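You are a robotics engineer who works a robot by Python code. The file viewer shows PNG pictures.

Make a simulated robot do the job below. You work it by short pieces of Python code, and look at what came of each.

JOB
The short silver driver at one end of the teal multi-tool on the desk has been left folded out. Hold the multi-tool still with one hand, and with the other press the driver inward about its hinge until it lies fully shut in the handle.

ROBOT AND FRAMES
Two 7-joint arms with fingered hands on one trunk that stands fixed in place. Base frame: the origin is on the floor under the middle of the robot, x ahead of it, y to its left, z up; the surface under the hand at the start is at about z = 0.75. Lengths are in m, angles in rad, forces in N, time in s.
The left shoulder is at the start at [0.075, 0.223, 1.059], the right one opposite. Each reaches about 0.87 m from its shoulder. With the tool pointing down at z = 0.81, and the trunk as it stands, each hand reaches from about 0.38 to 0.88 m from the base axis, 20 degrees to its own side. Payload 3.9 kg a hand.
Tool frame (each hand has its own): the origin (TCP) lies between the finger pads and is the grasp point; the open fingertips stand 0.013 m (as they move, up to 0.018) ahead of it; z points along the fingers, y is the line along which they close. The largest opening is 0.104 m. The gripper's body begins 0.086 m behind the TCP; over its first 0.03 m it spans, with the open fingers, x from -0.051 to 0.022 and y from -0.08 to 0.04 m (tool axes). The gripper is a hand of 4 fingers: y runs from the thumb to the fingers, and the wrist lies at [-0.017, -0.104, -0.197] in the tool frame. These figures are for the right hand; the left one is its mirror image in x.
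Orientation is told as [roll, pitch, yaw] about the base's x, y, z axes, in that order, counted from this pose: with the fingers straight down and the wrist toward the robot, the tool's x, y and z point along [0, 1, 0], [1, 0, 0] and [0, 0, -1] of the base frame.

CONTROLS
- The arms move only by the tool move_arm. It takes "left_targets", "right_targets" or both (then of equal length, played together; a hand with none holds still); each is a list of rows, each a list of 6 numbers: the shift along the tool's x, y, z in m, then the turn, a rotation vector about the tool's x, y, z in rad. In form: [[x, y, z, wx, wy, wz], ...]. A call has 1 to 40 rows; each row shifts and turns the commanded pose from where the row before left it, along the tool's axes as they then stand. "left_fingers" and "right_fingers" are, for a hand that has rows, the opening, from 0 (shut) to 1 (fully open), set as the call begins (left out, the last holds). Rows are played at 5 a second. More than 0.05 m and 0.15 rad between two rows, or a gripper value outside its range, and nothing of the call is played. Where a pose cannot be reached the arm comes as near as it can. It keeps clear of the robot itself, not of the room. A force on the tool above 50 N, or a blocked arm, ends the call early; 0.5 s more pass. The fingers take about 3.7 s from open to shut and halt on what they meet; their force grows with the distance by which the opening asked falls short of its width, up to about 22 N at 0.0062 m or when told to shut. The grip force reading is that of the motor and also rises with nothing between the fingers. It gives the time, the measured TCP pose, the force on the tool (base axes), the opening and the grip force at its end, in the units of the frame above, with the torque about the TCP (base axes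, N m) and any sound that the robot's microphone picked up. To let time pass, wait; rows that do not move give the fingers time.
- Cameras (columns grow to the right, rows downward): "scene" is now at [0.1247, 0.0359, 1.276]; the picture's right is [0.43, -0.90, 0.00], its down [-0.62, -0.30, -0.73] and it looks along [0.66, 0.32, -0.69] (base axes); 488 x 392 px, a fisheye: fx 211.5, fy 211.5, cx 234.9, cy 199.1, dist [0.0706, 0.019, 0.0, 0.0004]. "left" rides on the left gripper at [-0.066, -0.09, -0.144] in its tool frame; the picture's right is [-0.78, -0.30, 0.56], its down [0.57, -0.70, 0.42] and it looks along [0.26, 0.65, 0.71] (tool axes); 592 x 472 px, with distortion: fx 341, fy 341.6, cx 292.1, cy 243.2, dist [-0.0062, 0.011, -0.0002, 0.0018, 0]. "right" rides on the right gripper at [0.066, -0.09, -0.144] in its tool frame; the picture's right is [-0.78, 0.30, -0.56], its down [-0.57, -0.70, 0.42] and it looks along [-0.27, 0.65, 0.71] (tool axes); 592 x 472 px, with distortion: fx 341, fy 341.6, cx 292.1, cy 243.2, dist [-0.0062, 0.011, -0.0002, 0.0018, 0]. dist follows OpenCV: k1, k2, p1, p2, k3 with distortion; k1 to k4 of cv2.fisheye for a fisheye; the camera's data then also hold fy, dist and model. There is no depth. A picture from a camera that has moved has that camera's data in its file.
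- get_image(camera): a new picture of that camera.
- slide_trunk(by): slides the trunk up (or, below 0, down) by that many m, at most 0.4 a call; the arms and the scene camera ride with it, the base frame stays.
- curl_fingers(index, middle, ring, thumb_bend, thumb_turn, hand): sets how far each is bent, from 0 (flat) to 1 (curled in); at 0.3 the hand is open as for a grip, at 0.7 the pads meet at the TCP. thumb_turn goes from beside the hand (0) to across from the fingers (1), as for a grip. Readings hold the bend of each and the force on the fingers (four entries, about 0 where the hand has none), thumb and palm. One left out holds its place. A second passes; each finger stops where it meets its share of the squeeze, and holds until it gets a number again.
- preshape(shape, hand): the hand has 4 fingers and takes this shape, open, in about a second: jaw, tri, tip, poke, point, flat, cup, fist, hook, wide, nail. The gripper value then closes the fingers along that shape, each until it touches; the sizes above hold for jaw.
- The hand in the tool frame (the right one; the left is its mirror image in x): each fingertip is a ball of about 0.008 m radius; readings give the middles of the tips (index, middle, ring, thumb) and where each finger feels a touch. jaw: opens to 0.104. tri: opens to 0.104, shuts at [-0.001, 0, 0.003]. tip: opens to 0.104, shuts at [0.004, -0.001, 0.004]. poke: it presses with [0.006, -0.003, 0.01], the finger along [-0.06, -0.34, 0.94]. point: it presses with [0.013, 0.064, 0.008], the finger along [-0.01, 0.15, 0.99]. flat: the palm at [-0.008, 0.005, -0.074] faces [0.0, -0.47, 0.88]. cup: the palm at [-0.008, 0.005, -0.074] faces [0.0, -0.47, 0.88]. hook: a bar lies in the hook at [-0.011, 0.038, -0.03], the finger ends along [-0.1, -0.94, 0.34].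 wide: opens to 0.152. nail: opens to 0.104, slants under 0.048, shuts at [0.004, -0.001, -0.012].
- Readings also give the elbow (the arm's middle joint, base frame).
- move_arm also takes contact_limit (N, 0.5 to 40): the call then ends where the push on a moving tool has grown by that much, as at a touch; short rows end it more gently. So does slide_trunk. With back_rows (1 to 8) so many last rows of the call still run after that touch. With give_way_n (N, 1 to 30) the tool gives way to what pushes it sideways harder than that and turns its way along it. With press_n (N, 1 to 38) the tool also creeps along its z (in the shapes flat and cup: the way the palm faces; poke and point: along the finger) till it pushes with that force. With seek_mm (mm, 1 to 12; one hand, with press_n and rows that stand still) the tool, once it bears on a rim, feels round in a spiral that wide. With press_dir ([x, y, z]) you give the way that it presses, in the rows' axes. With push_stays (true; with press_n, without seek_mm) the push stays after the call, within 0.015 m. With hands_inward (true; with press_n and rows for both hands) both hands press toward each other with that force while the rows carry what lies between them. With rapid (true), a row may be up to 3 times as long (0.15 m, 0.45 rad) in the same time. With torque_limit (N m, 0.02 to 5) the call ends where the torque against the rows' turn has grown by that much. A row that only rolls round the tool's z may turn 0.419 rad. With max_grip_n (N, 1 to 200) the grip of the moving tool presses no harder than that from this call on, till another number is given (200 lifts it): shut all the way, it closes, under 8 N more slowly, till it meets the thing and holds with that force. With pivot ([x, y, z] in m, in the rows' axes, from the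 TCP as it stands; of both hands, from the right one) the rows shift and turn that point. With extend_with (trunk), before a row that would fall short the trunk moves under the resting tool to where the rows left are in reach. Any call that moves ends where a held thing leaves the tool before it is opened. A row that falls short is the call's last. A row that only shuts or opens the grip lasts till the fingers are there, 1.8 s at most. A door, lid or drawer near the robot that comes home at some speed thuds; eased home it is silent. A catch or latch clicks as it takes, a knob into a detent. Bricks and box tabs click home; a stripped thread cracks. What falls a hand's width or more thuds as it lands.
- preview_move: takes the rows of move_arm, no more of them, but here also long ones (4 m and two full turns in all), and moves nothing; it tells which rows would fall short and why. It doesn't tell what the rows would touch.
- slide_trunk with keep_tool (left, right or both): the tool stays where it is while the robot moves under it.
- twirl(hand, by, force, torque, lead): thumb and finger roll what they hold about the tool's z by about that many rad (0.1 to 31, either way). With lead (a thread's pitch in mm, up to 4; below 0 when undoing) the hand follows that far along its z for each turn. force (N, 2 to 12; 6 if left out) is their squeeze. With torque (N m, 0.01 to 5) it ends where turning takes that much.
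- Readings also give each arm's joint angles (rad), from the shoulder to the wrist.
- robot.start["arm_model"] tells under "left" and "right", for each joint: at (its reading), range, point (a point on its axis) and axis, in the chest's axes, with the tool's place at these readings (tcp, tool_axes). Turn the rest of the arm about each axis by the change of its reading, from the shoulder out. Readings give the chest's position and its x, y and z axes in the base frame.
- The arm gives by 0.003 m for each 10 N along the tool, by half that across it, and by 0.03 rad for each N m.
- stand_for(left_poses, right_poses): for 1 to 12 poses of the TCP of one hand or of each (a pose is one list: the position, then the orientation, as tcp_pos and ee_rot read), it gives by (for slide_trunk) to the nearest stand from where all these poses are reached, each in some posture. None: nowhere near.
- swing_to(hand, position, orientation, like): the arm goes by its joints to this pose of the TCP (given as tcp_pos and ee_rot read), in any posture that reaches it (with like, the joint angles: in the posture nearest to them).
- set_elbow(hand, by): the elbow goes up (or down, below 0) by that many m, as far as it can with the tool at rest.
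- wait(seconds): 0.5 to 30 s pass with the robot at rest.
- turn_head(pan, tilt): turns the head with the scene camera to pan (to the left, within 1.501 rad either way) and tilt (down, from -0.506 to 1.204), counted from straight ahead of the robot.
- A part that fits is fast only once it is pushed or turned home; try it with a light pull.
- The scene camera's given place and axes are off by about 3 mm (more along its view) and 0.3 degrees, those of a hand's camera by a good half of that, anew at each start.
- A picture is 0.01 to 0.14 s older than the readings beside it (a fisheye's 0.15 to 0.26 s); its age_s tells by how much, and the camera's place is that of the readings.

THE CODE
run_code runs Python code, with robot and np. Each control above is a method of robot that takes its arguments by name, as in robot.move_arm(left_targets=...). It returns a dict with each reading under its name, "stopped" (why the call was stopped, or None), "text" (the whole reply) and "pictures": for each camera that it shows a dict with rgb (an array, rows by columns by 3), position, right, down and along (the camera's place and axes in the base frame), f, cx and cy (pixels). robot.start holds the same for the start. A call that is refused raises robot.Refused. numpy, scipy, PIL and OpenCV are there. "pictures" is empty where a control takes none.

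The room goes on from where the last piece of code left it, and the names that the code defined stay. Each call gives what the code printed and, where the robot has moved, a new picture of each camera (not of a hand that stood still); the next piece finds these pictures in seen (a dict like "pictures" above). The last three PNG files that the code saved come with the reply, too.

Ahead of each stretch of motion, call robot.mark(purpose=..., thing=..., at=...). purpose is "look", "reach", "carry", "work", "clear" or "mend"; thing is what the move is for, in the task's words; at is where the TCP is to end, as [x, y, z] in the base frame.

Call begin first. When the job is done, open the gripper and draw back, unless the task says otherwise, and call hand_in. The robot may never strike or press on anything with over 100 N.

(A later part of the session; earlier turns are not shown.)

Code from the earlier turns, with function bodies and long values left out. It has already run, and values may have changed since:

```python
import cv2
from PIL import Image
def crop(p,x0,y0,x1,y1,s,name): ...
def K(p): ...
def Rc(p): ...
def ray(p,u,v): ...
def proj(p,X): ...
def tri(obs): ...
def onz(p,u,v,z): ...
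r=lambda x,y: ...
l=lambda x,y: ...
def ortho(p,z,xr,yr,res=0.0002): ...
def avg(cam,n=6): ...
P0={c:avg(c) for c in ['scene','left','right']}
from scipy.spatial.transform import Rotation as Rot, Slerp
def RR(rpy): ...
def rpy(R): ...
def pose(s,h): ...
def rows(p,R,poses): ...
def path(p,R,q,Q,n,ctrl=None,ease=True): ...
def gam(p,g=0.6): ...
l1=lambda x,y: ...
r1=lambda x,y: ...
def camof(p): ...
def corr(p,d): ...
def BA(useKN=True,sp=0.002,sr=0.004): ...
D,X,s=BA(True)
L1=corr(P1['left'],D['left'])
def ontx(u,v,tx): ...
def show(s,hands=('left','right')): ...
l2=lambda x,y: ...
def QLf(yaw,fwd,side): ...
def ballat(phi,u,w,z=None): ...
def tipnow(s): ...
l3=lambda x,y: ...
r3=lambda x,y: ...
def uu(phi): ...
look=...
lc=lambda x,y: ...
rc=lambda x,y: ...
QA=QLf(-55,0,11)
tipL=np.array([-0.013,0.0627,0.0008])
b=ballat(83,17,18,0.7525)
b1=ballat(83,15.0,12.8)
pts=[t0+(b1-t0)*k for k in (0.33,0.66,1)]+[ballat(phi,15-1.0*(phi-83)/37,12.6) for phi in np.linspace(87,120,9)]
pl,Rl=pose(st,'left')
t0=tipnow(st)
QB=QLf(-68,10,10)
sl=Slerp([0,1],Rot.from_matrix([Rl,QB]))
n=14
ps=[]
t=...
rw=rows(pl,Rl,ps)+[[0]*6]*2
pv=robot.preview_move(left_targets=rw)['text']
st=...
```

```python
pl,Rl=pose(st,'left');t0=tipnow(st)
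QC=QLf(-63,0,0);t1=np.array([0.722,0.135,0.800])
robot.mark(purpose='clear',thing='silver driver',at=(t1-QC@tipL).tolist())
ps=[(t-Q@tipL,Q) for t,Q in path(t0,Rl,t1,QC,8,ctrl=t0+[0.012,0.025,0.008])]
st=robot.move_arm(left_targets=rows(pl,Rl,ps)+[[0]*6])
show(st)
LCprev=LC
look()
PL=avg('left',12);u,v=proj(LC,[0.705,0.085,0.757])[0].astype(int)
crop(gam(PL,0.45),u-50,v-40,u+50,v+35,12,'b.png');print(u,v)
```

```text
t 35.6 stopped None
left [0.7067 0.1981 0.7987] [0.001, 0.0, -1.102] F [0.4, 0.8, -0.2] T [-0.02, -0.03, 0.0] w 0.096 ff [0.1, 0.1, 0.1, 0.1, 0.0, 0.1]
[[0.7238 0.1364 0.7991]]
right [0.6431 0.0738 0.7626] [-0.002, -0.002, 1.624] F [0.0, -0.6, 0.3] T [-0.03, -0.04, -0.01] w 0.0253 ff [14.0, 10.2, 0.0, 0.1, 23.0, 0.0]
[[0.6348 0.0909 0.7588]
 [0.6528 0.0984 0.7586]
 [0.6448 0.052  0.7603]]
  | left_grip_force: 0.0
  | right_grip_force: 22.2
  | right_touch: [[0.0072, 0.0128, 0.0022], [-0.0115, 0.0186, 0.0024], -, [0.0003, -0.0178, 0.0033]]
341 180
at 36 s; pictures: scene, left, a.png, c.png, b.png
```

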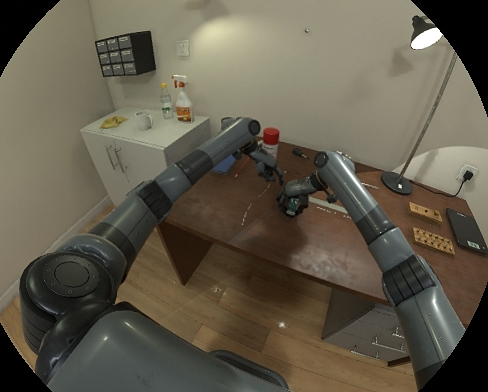

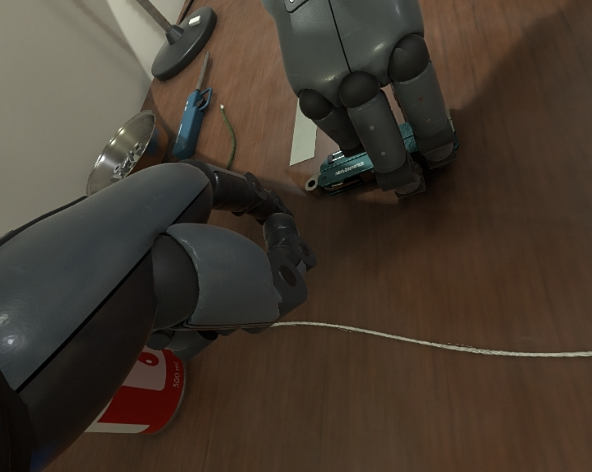

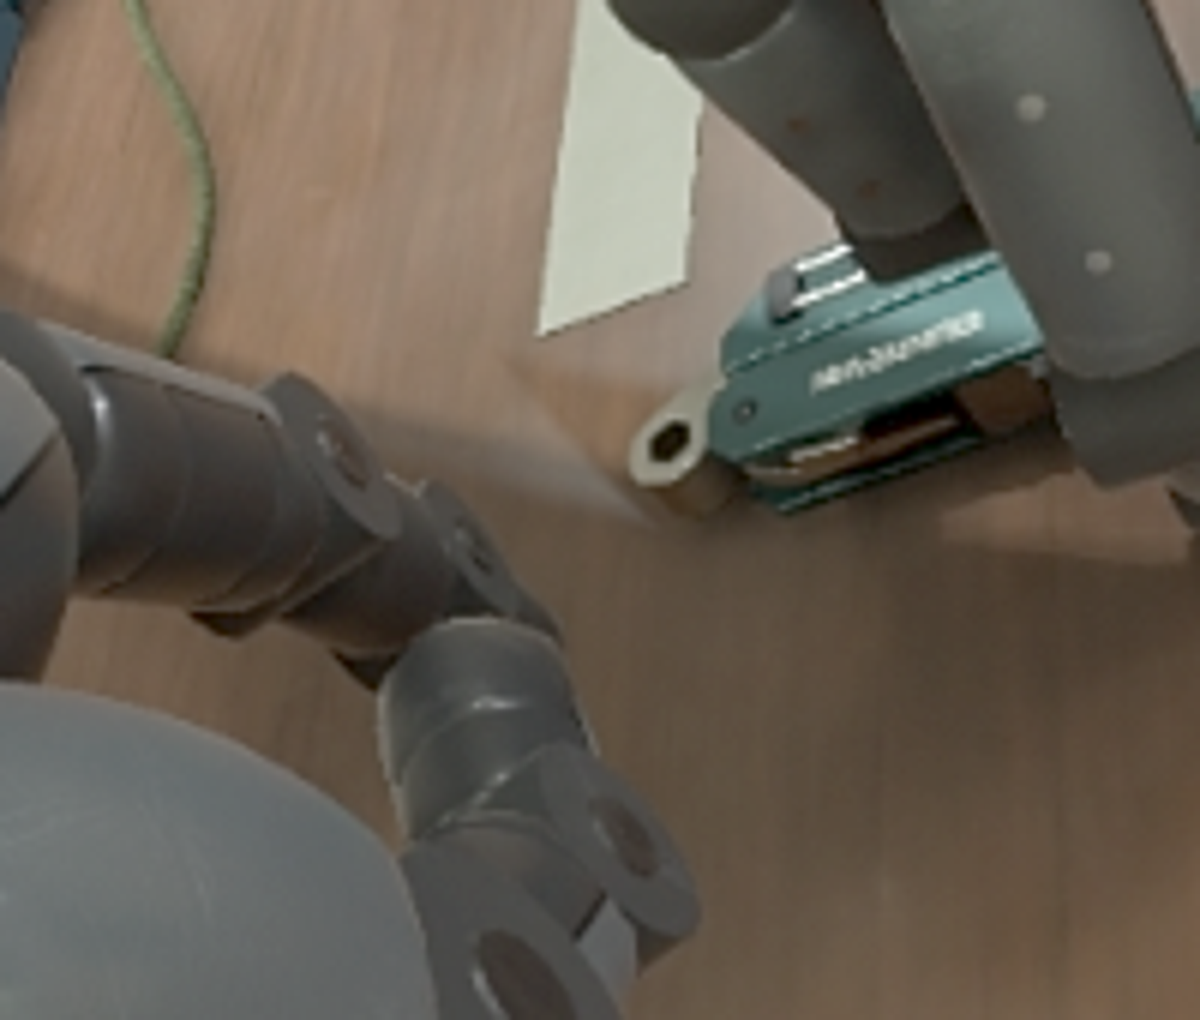

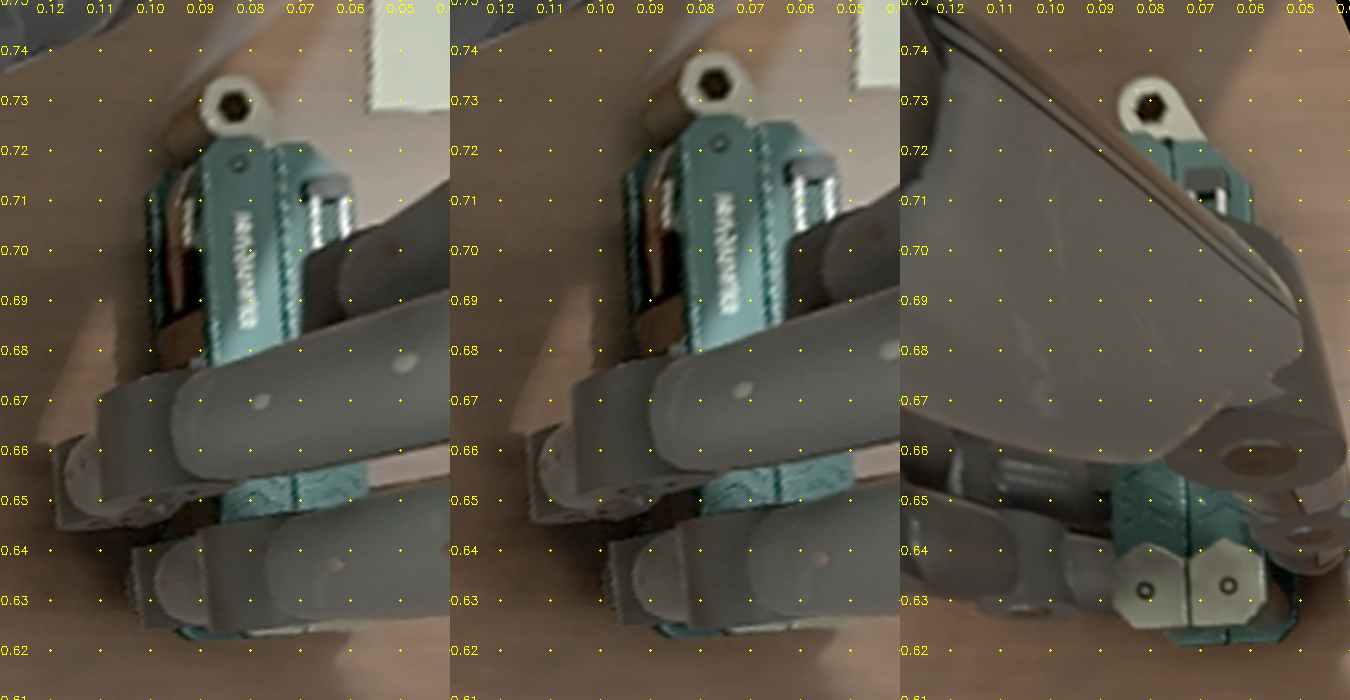

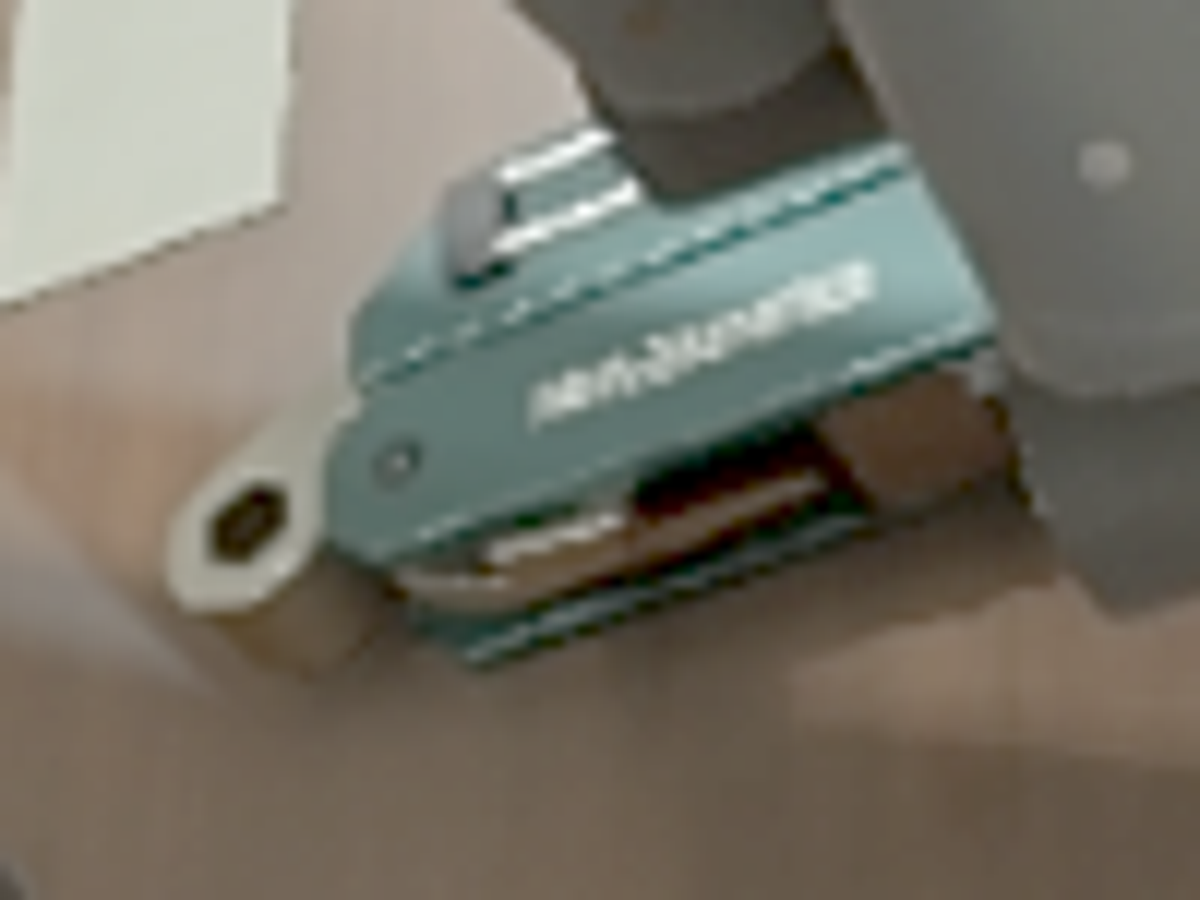

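```python
LL=corr(PL,D['left']);U0,V0=u-50,v-40
ll=lambda x,y:(LL,U0+(x+.5)/12-.5,V0+(y+.5)/12-.5)
Hn=onz(*ll(398,461),0.7628)
s1,s2=onz(*ll(368,384),0.7625),onz(*ll(900,170),0.7625);ax=np.degrees(np.arctan2(*(s2-s1)[[1,0]]))%360
print('hinge',Hn,'axis',ax)
def uw(Pt,Hh,a):
    a=np.radians(a);d=(Pt-Hh)*1e3;return round(d[0]*np.cos(a)+d[1]*np.sin(a),1),round(d[0]*np.sin(a)-d[1]*np.cos(a),1)
print('tip',uw(onz(*ll(825,481),0.7555),Hn,ax),'rib end',uw(onz(*ll(624,523),0.7594),Hn,ax),'rib start',uw(onz(*ll(494,560),0.7594),Hn,ax))
print('top edge',uw(onz(*ll(560,500),0.7622),Hn,ax),uw(onz(*ll(810,400),0.7622),Hn,ax),'bottom',uw(onz(*ll(478,655),0.750),Hn,ax),uw(onz(*ll(860,517),0.750),Hn,ax))
a0=np.degrees(np.arctan2(*((X['tipA']+X['tipB'])/2-X['hinge'])[[1,0]]))
print('open',a0,[uw(X[k],X['hinge'],a0) for k in ('tipA','tipB','rib')],uw(onz(L1,*l1(431,663)[1:],0.7594),X['hinge'],a0),uw(onz(L1,*l1(424,760)[1:],0.7594),X['hinge'],a0))
def overlay(p,U0,V0,Hn,ax,name,angs=(0,5,10)):
    im=np.array(Image.fromarray(gam(p,0.45)['rgb'][V0:V0+75,U0:U0+100]).resize((1200,900),Image.BICUBIC))
    for da,c in zip(angs,[(0,255,0),(255,255,0),(255,0,0)]):
        Rz=Rot.from_euler('z',ax-da-a0,degrees=True).as_matrix()
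        for k in ('tipA','tipB','rib'):
            q=(proj(p,Hn+Rz@(X[k]-X['hinge']))[0]-[U0,V0]+.5)*12-.5;cv2.circle(im,tuple(int(x) for x in q),4,c,-1)
    Image.fromarray(im).save(name)
overlay(LL,U0,V0,Hn,ax,'a.png')
```

```text
hinge [0.7172 0.0824 0.7628] axis 183.2744749077412
tip (np.float64(26.0), np.float64(7.7)) rib end (np.float64(14.2), np.float64(8.7)) rib start (np.float64(5.0), np.float64(7.8))
top edge (np.float64(11.2), np.float64(7.6)) (np.float64(28.1), np.float64(7.1)) bottom (np.float64(-1.2), np.float64(6.8)) (np.float64(26.0), np.float64(6.7))
open 82.79526793284484 [(np.float64(25.5), np.float64(-2.2)), (np.float64(26.2), np.float64(2.2)), (np.float64(15.3), np.float64(6.3))] (np.float64(5.7), np.float64(7.2)) (np.float64(14.9), np.float64(6.7))
at 36 s; pictures: a.png
```

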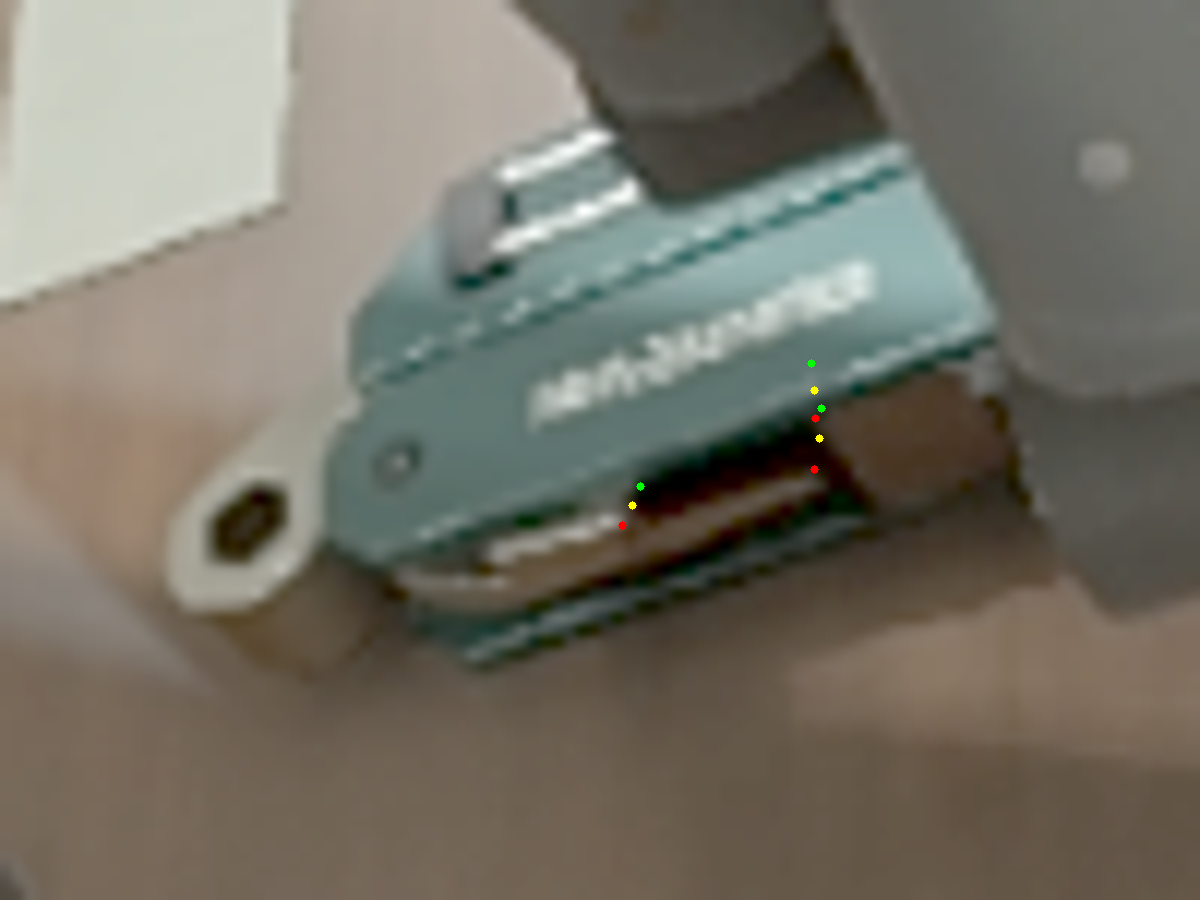

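```python
H=Hn.copy()
pl,Rl=pose(st,'left');t0=tipnow(st)
b0=ballat(183.3,10.8,19.5,0.7608)
ps=[(t-Q@tipL,Q) for t,Q in path(t0,Rl,b0,QB,9,ctrl=b0+[0.004,0.016,0.004],ease=False)]
ps+=[(ballat(183.3,11.0,w,0.7608)-QB@tipL,QB) for w in np.arange(18.3,7.0,-1.0)]
robot.mark(purpose='work',thing='silver driver',at=(ballat(183.3,11,12,0.7608)-QB@tipL).tolist())
st=robot.move_arm(left_targets=rows(pl,Rl,ps)+[[0]*6]*2,contact_limit=4.0)
show(st);print(tipnow(st),st['left_fingertips'][0],len(ps))
look()
```

```text
t 41.5 stopped stopped in row 23 (left hand): the force on the tool changed by as much as was asked; the commanded pose now lies on the row's line, as far along as the tool got
left [0.6924 0.1528 0.7484] [-0.175, -0.177, -1.184] F [-1.0, 2.6, -0.9] T [0.07, 0.01, -0.02] w 0.096 ff [2.3, 0.0, 0.0, 0.0, 0.1, 0.0]
[[0.7029 0.0922 0.7614]]
right [0.6432 0.0732 0.7622] [-0.001, 0.002, 1.614] F [0.1, -2.1, -0.1] T [-0.02, -0.03, -0.15] w 0.0254 ff [15.1, 8.6, 0.0, 0.0, 24.6, 0.1]
[[0.6351 0.0904 0.7584]
 [0.6533 0.0969 0.7591]
 [0.6423 0.0511 0.759 ]]
  | left_mean force: [1.12, 3.31, 0.06]
  | left_grip_force: 0.0
  | left_touch: [[-0.0165, 0.0678, 0.0051], -, -, -]
  | right_mean force: [-0.49, -2.55, 0.93]
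  | right_grip_force: 22.6
  | right_touch: [[0.0078, 0.0131, 0.0023], [-0.0115, 0.018, 0.0026], -, [0.0006, -0.017, 0.003]]
  | stopped in row 23 (left hand): the force on the tool changed by as much as was asked; the commanded pose now lies on the row's line, as far along as the tool got
[0.7036 0.091  0.7609] [-0.0133, 0.0614, 0.0001] 21
at 42 s; pictures: scene, left, a.png, b.png, c.png
```

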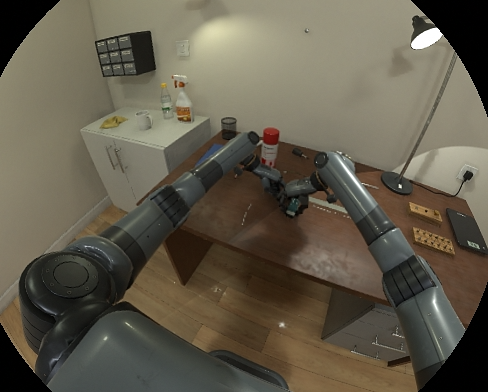

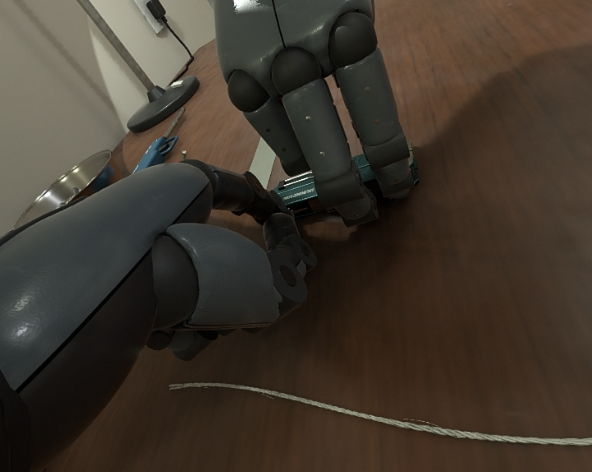

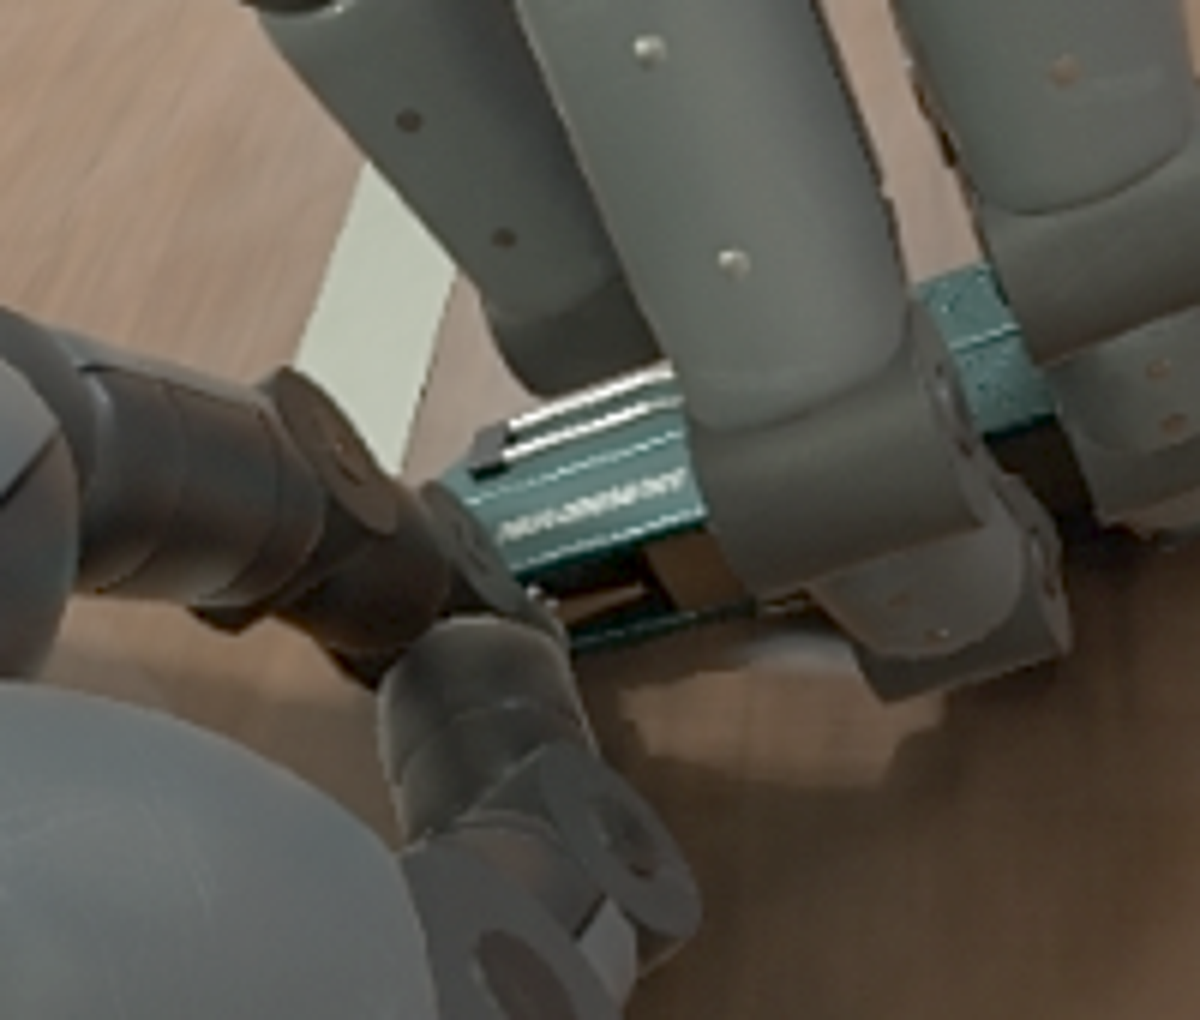

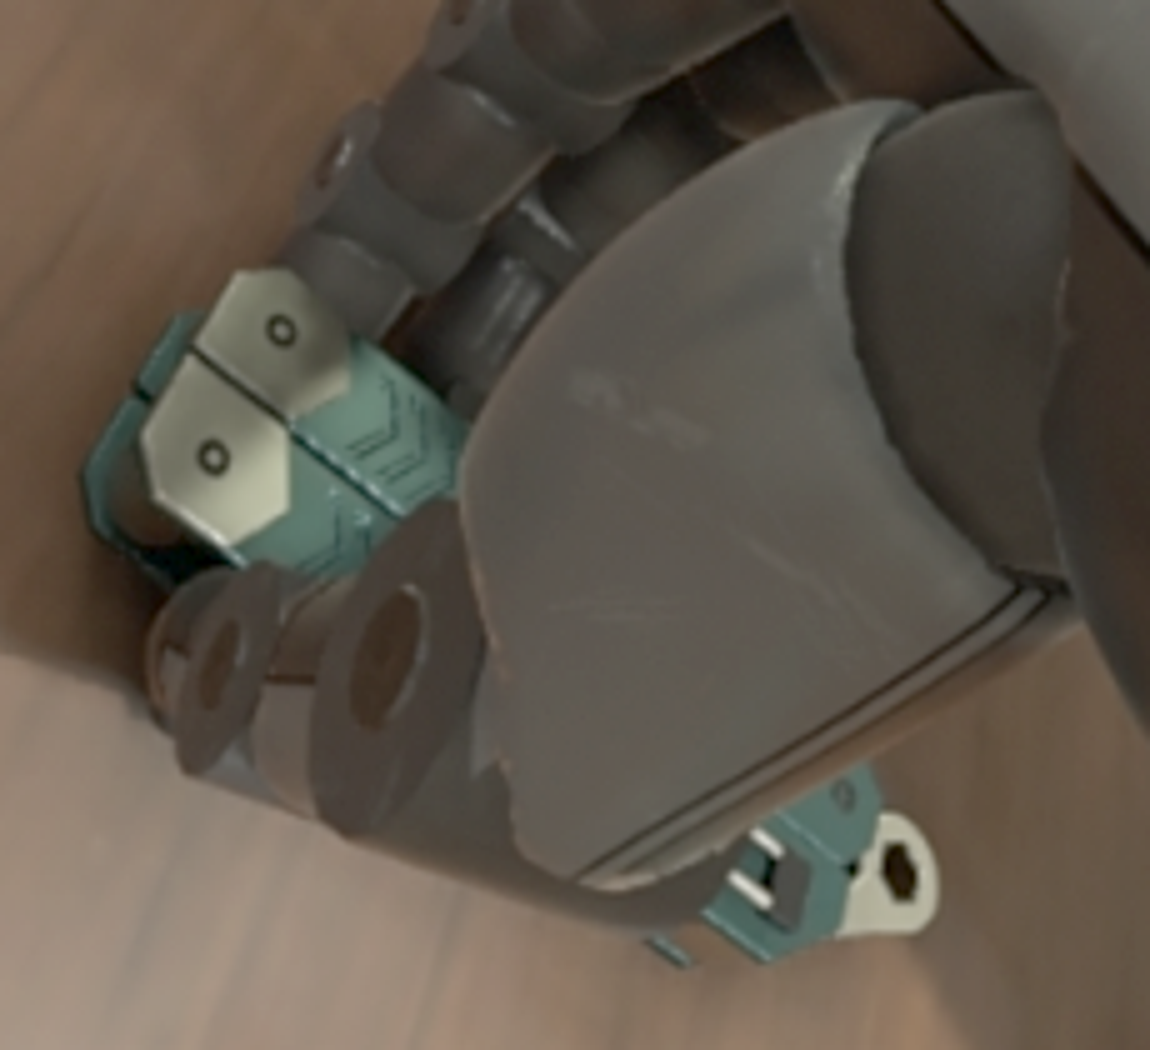

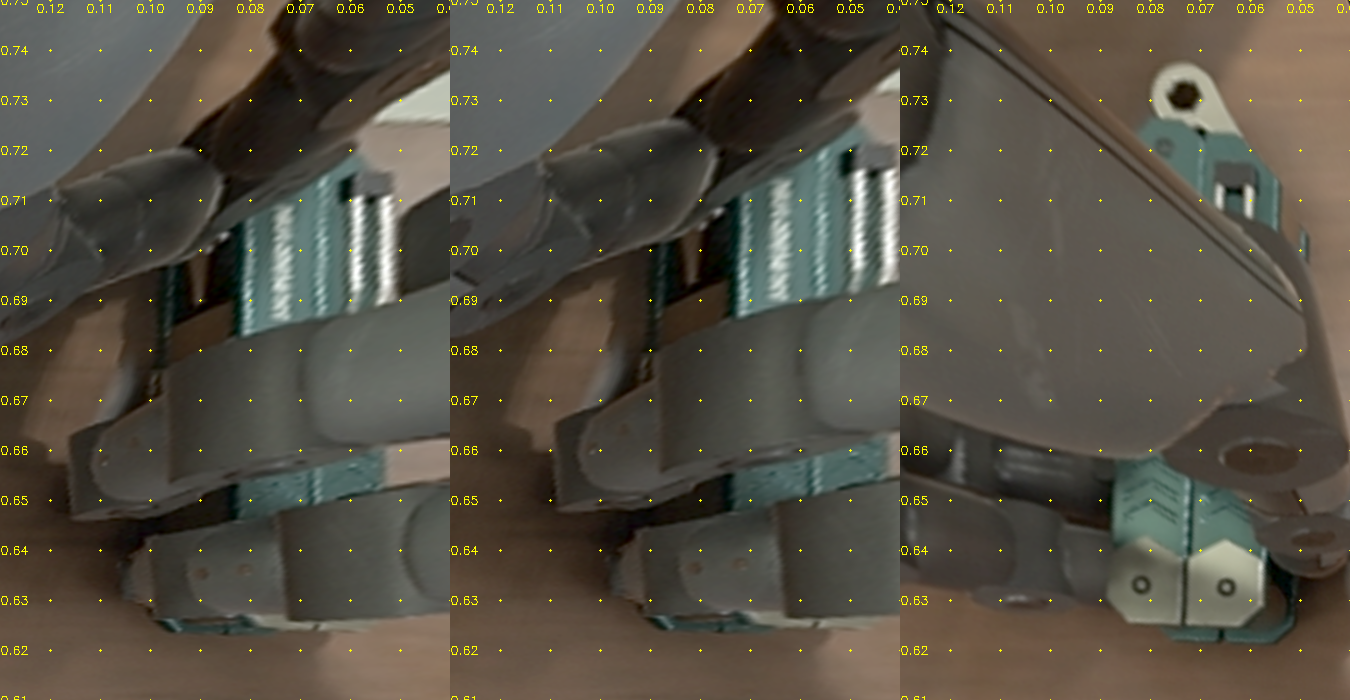

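```python
pl,Rl=pose(st,'left');t0=tipnow(st);print('touch was',pl+Rl@np.array([-0.0165,0.0678,0.0051]))
QC=QLf(-60,0,0);t1=np.array([0.715,0.175,0.845])
robot.mark(purpose='clear',thing='silver driver',at=(t1-QC@tipL).tolist())
ps=[(t-Q@tipL,Q) for t,Q in path(t0,Rl,t1,QC,10,ctrl=t0+[0.014,0.05,0.008])]
st=robot.move_arm(left_targets=rows(pl,Rl,ps))
show(st)
def chk():
    PL=avg('left',10);LL=corr(PL,D['left']);u,v=proj(LL,[0.685,0.08,0.757])[0].astype(int)
    crop(gam(PL,0.5),u-75,v-55,u+95,v+45,7,'a.png');return LL
LLn=chk()
print('back of blade, shut view: ',[uw(onz(*ll(x,y),0.7555),Hn,ax) for x,y in [(500,594),(640,545),(740,510),(825,481)]])
```

```text
touch was [0.7018 0.0842 0.7582]
t 44.0 stopped None
left [0.6956 0.235  0.8475] [0.003, -0.003, -1.042] F [-0.6, 0.0, -0.7] T [0.0, 0.0, -0.04] w 0.0 ff [0.0, 0.1, 0.0, 0.1, 0.0, 0.0]
[[0.7162 0.1734 0.8473]]
right [0.6432 0.0733 0.7624] [-0.002, 0.002, 1.619] F [0.2, 0.0, 0.3] T [-0.05, -0.03, 0.06] w 0.0251 ff [13.7, 9.8, 0.0, 0.0, 22.3, 0.1]
[[0.6342 0.0891 0.7581]
 [0.6526 0.0979 0.7594]
 [0.6455 0.0514 0.76  ]]
  | left_grip_force: 0.0
  | right_grip_force: 21.9
  | right_touch: [[0.0066, 0.0129, 0.0024], [-0.0109, 0.0188, 0.0032], -, [0.0007, -0.0171, 0.003]]
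back of blade, shut view:  [(np.float64(3.4), np.float64(7.3)), (np.float64(13.4), np.float64(7.4)), (np.float64(20.3), np.float64(7.6)), (np.float64(26.0), np.float64(7.7))]
at 44 s; pictures: scene, left, a.png
```

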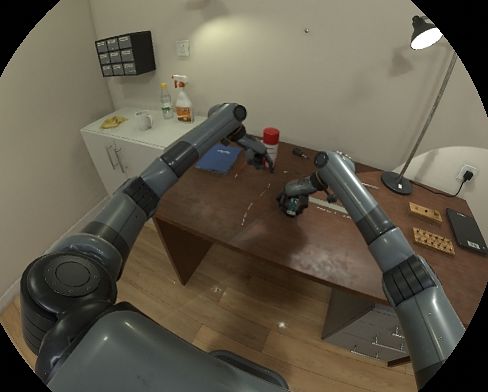

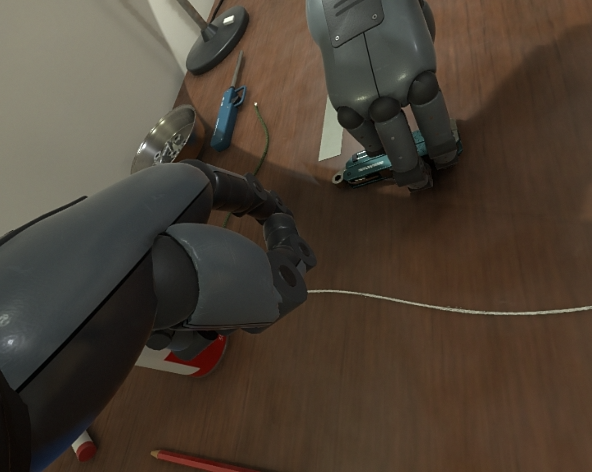

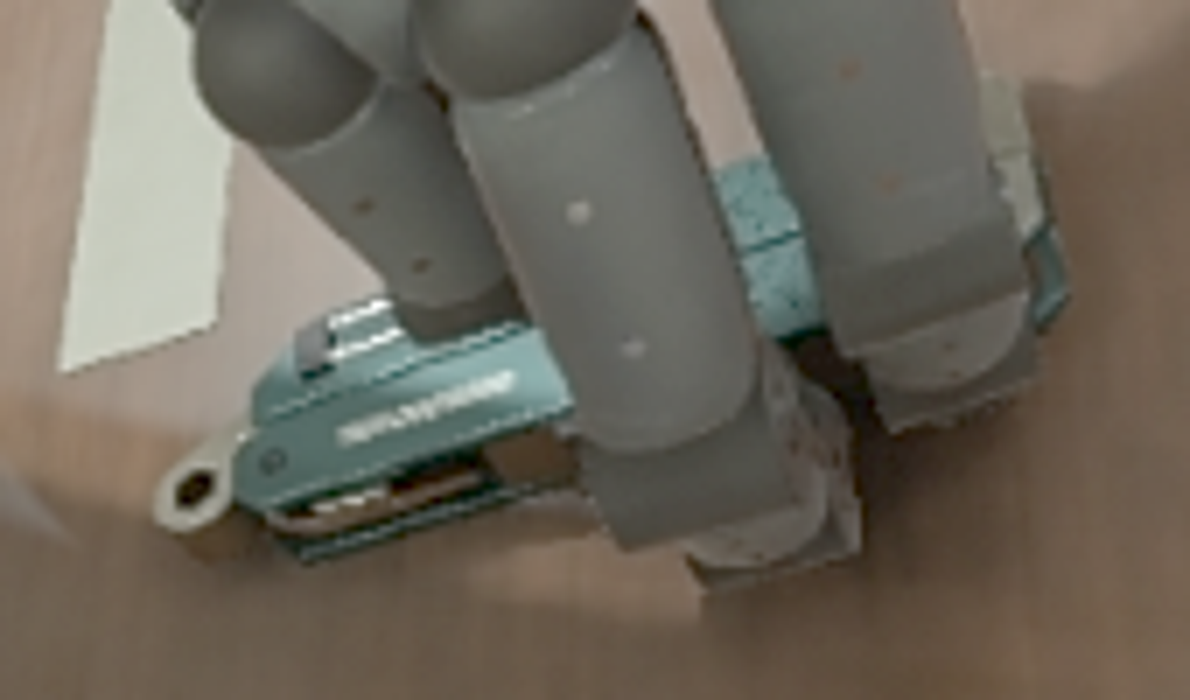

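```python
pr,Rr=pose(st,'right');q=np.array([0.615,0.015,0.875])
robot.mark(purpose='clear',thing='teal multi-tool',at=q.tolist())
st=robot.move_arm(right_targets=[[0]*6]*7+rows(pr,Rr,path(pr,Rr,q,RR([0,0,np.radians(65)]),10,ctrl=pr+[0,0,0.09])),right_fingers=0.6)
show(st)
LLn=chk();PR=avg('right',8);RRn=corr(PR,D['right']);PS=avg('scene',4)
Image.fromarray(np.hstack([ortho(gam(L1),0.763,(0.61,0.75),(0.04,0.13)),ortho(gam(LLn),0.763,(0.61,0.75),(0.04,0.13)),ortho(gam(RRn),0.763,(0.61,0.75),(0.04,0.13))])).save('b.png')
Image.fromarray(np.vstack([P0['scene']['rgb'][100:270,130:488],PS['rgb'][100:270,130:488]])).resize((1074,1020),Image.BICUBIC).save('c.png')
```

```text
t 48.9 stopped None
left [0.6956 0.2347 0.8474] [0.001, -0.003, -1.044] F [-0.8, 0.1, -0.2] T [0.01, -0.02, 0.0] w 0.0 ff [0.0, 0.0, 0.1, 0.0, 0.0, 0.1]
[[0.7161 0.173  0.8472]]
right [0.6153 0.0137 0.8756] [-0.002, -0.007, 1.134] F [0.2, 0.5, -0.6] T [-0.01, 0.04, 0.01] w 0.0614 ff [0.0, 0.0, 0.0, 0.1, 0.0, 0.1]
[[ 0.6228  0.0535  0.8715]
 [ 0.6414  0.0437  0.8715]
 [ 0.5986 -0.0227  0.8728]]
  | left_grip_force: 0.0
  | right_grip_force: 0.1
at 49 s; pictures: scene, right, a.png, b.png, c.png
```

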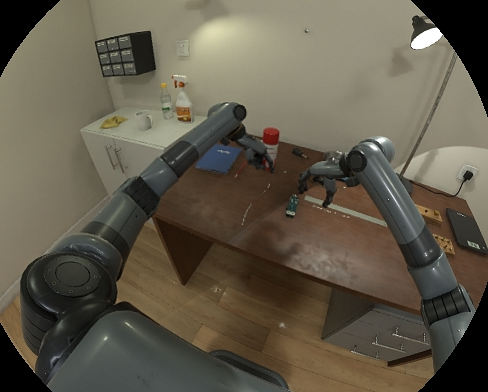

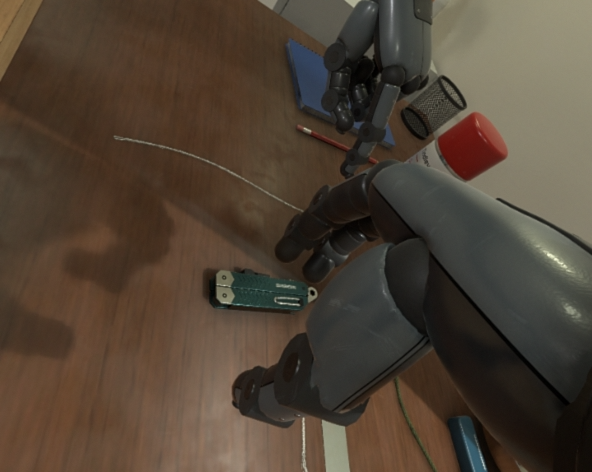

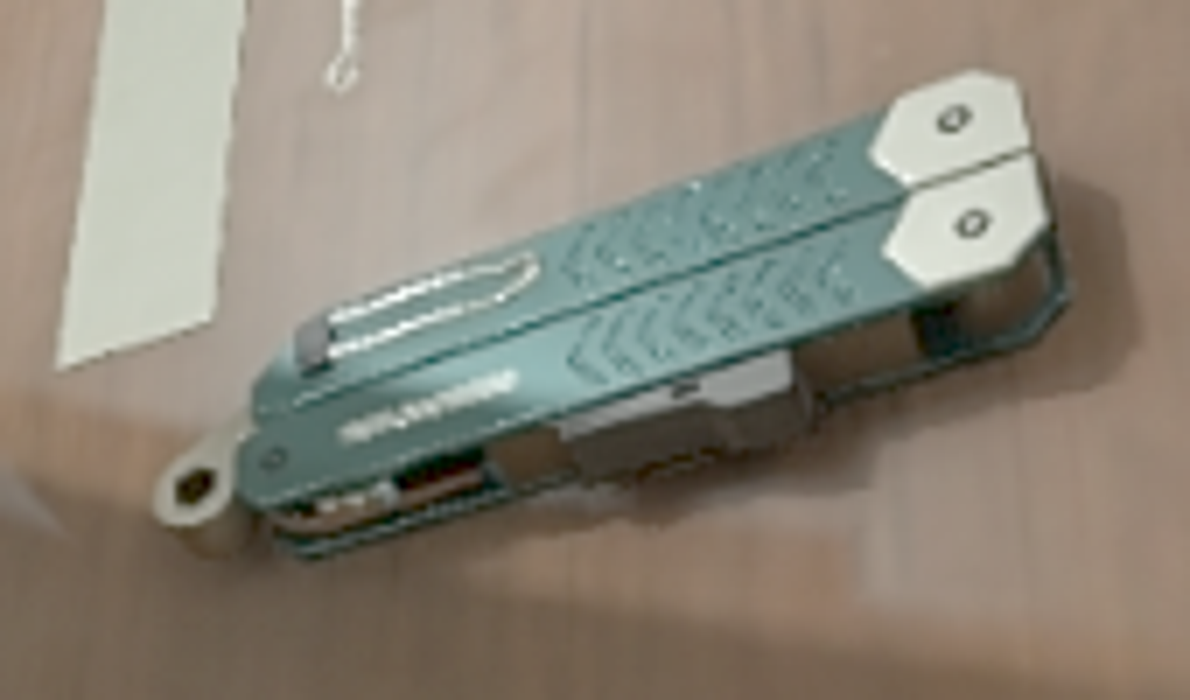

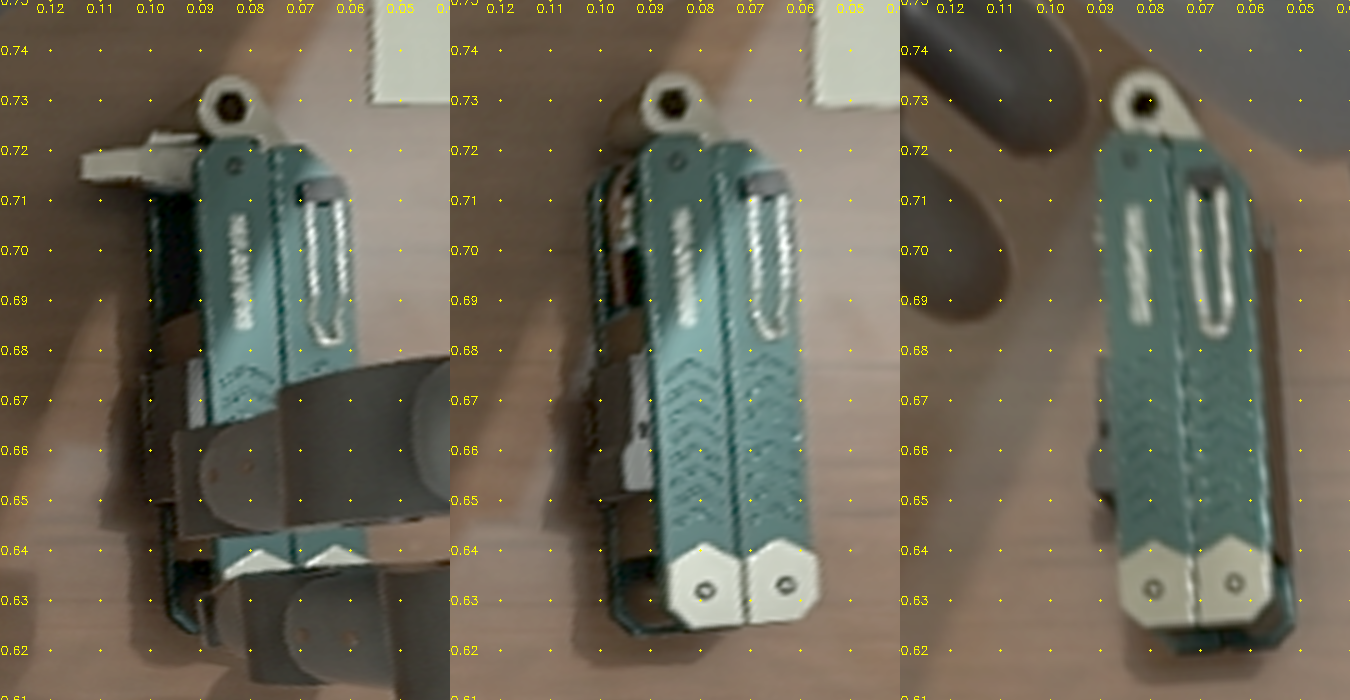

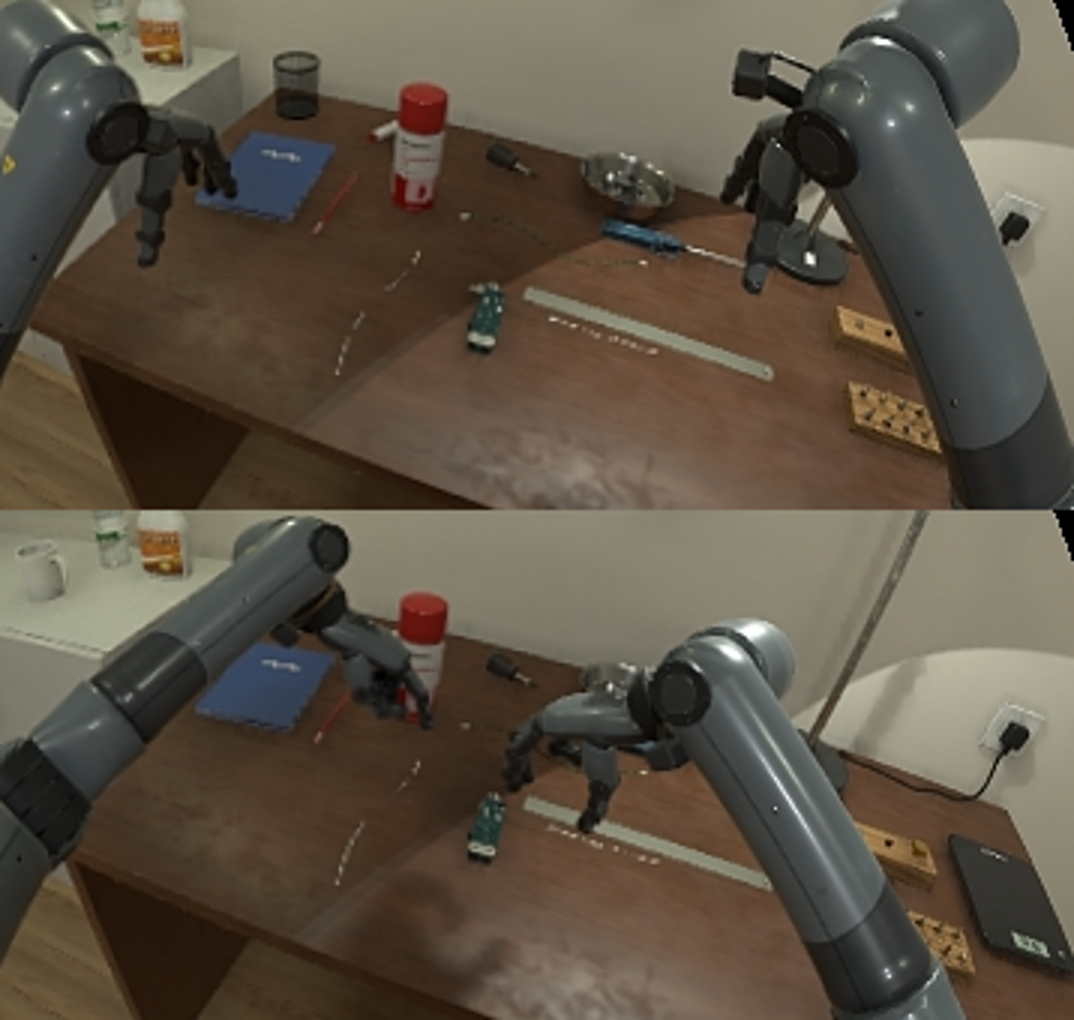

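Request:
hand_in()

```text
Handed in.
```

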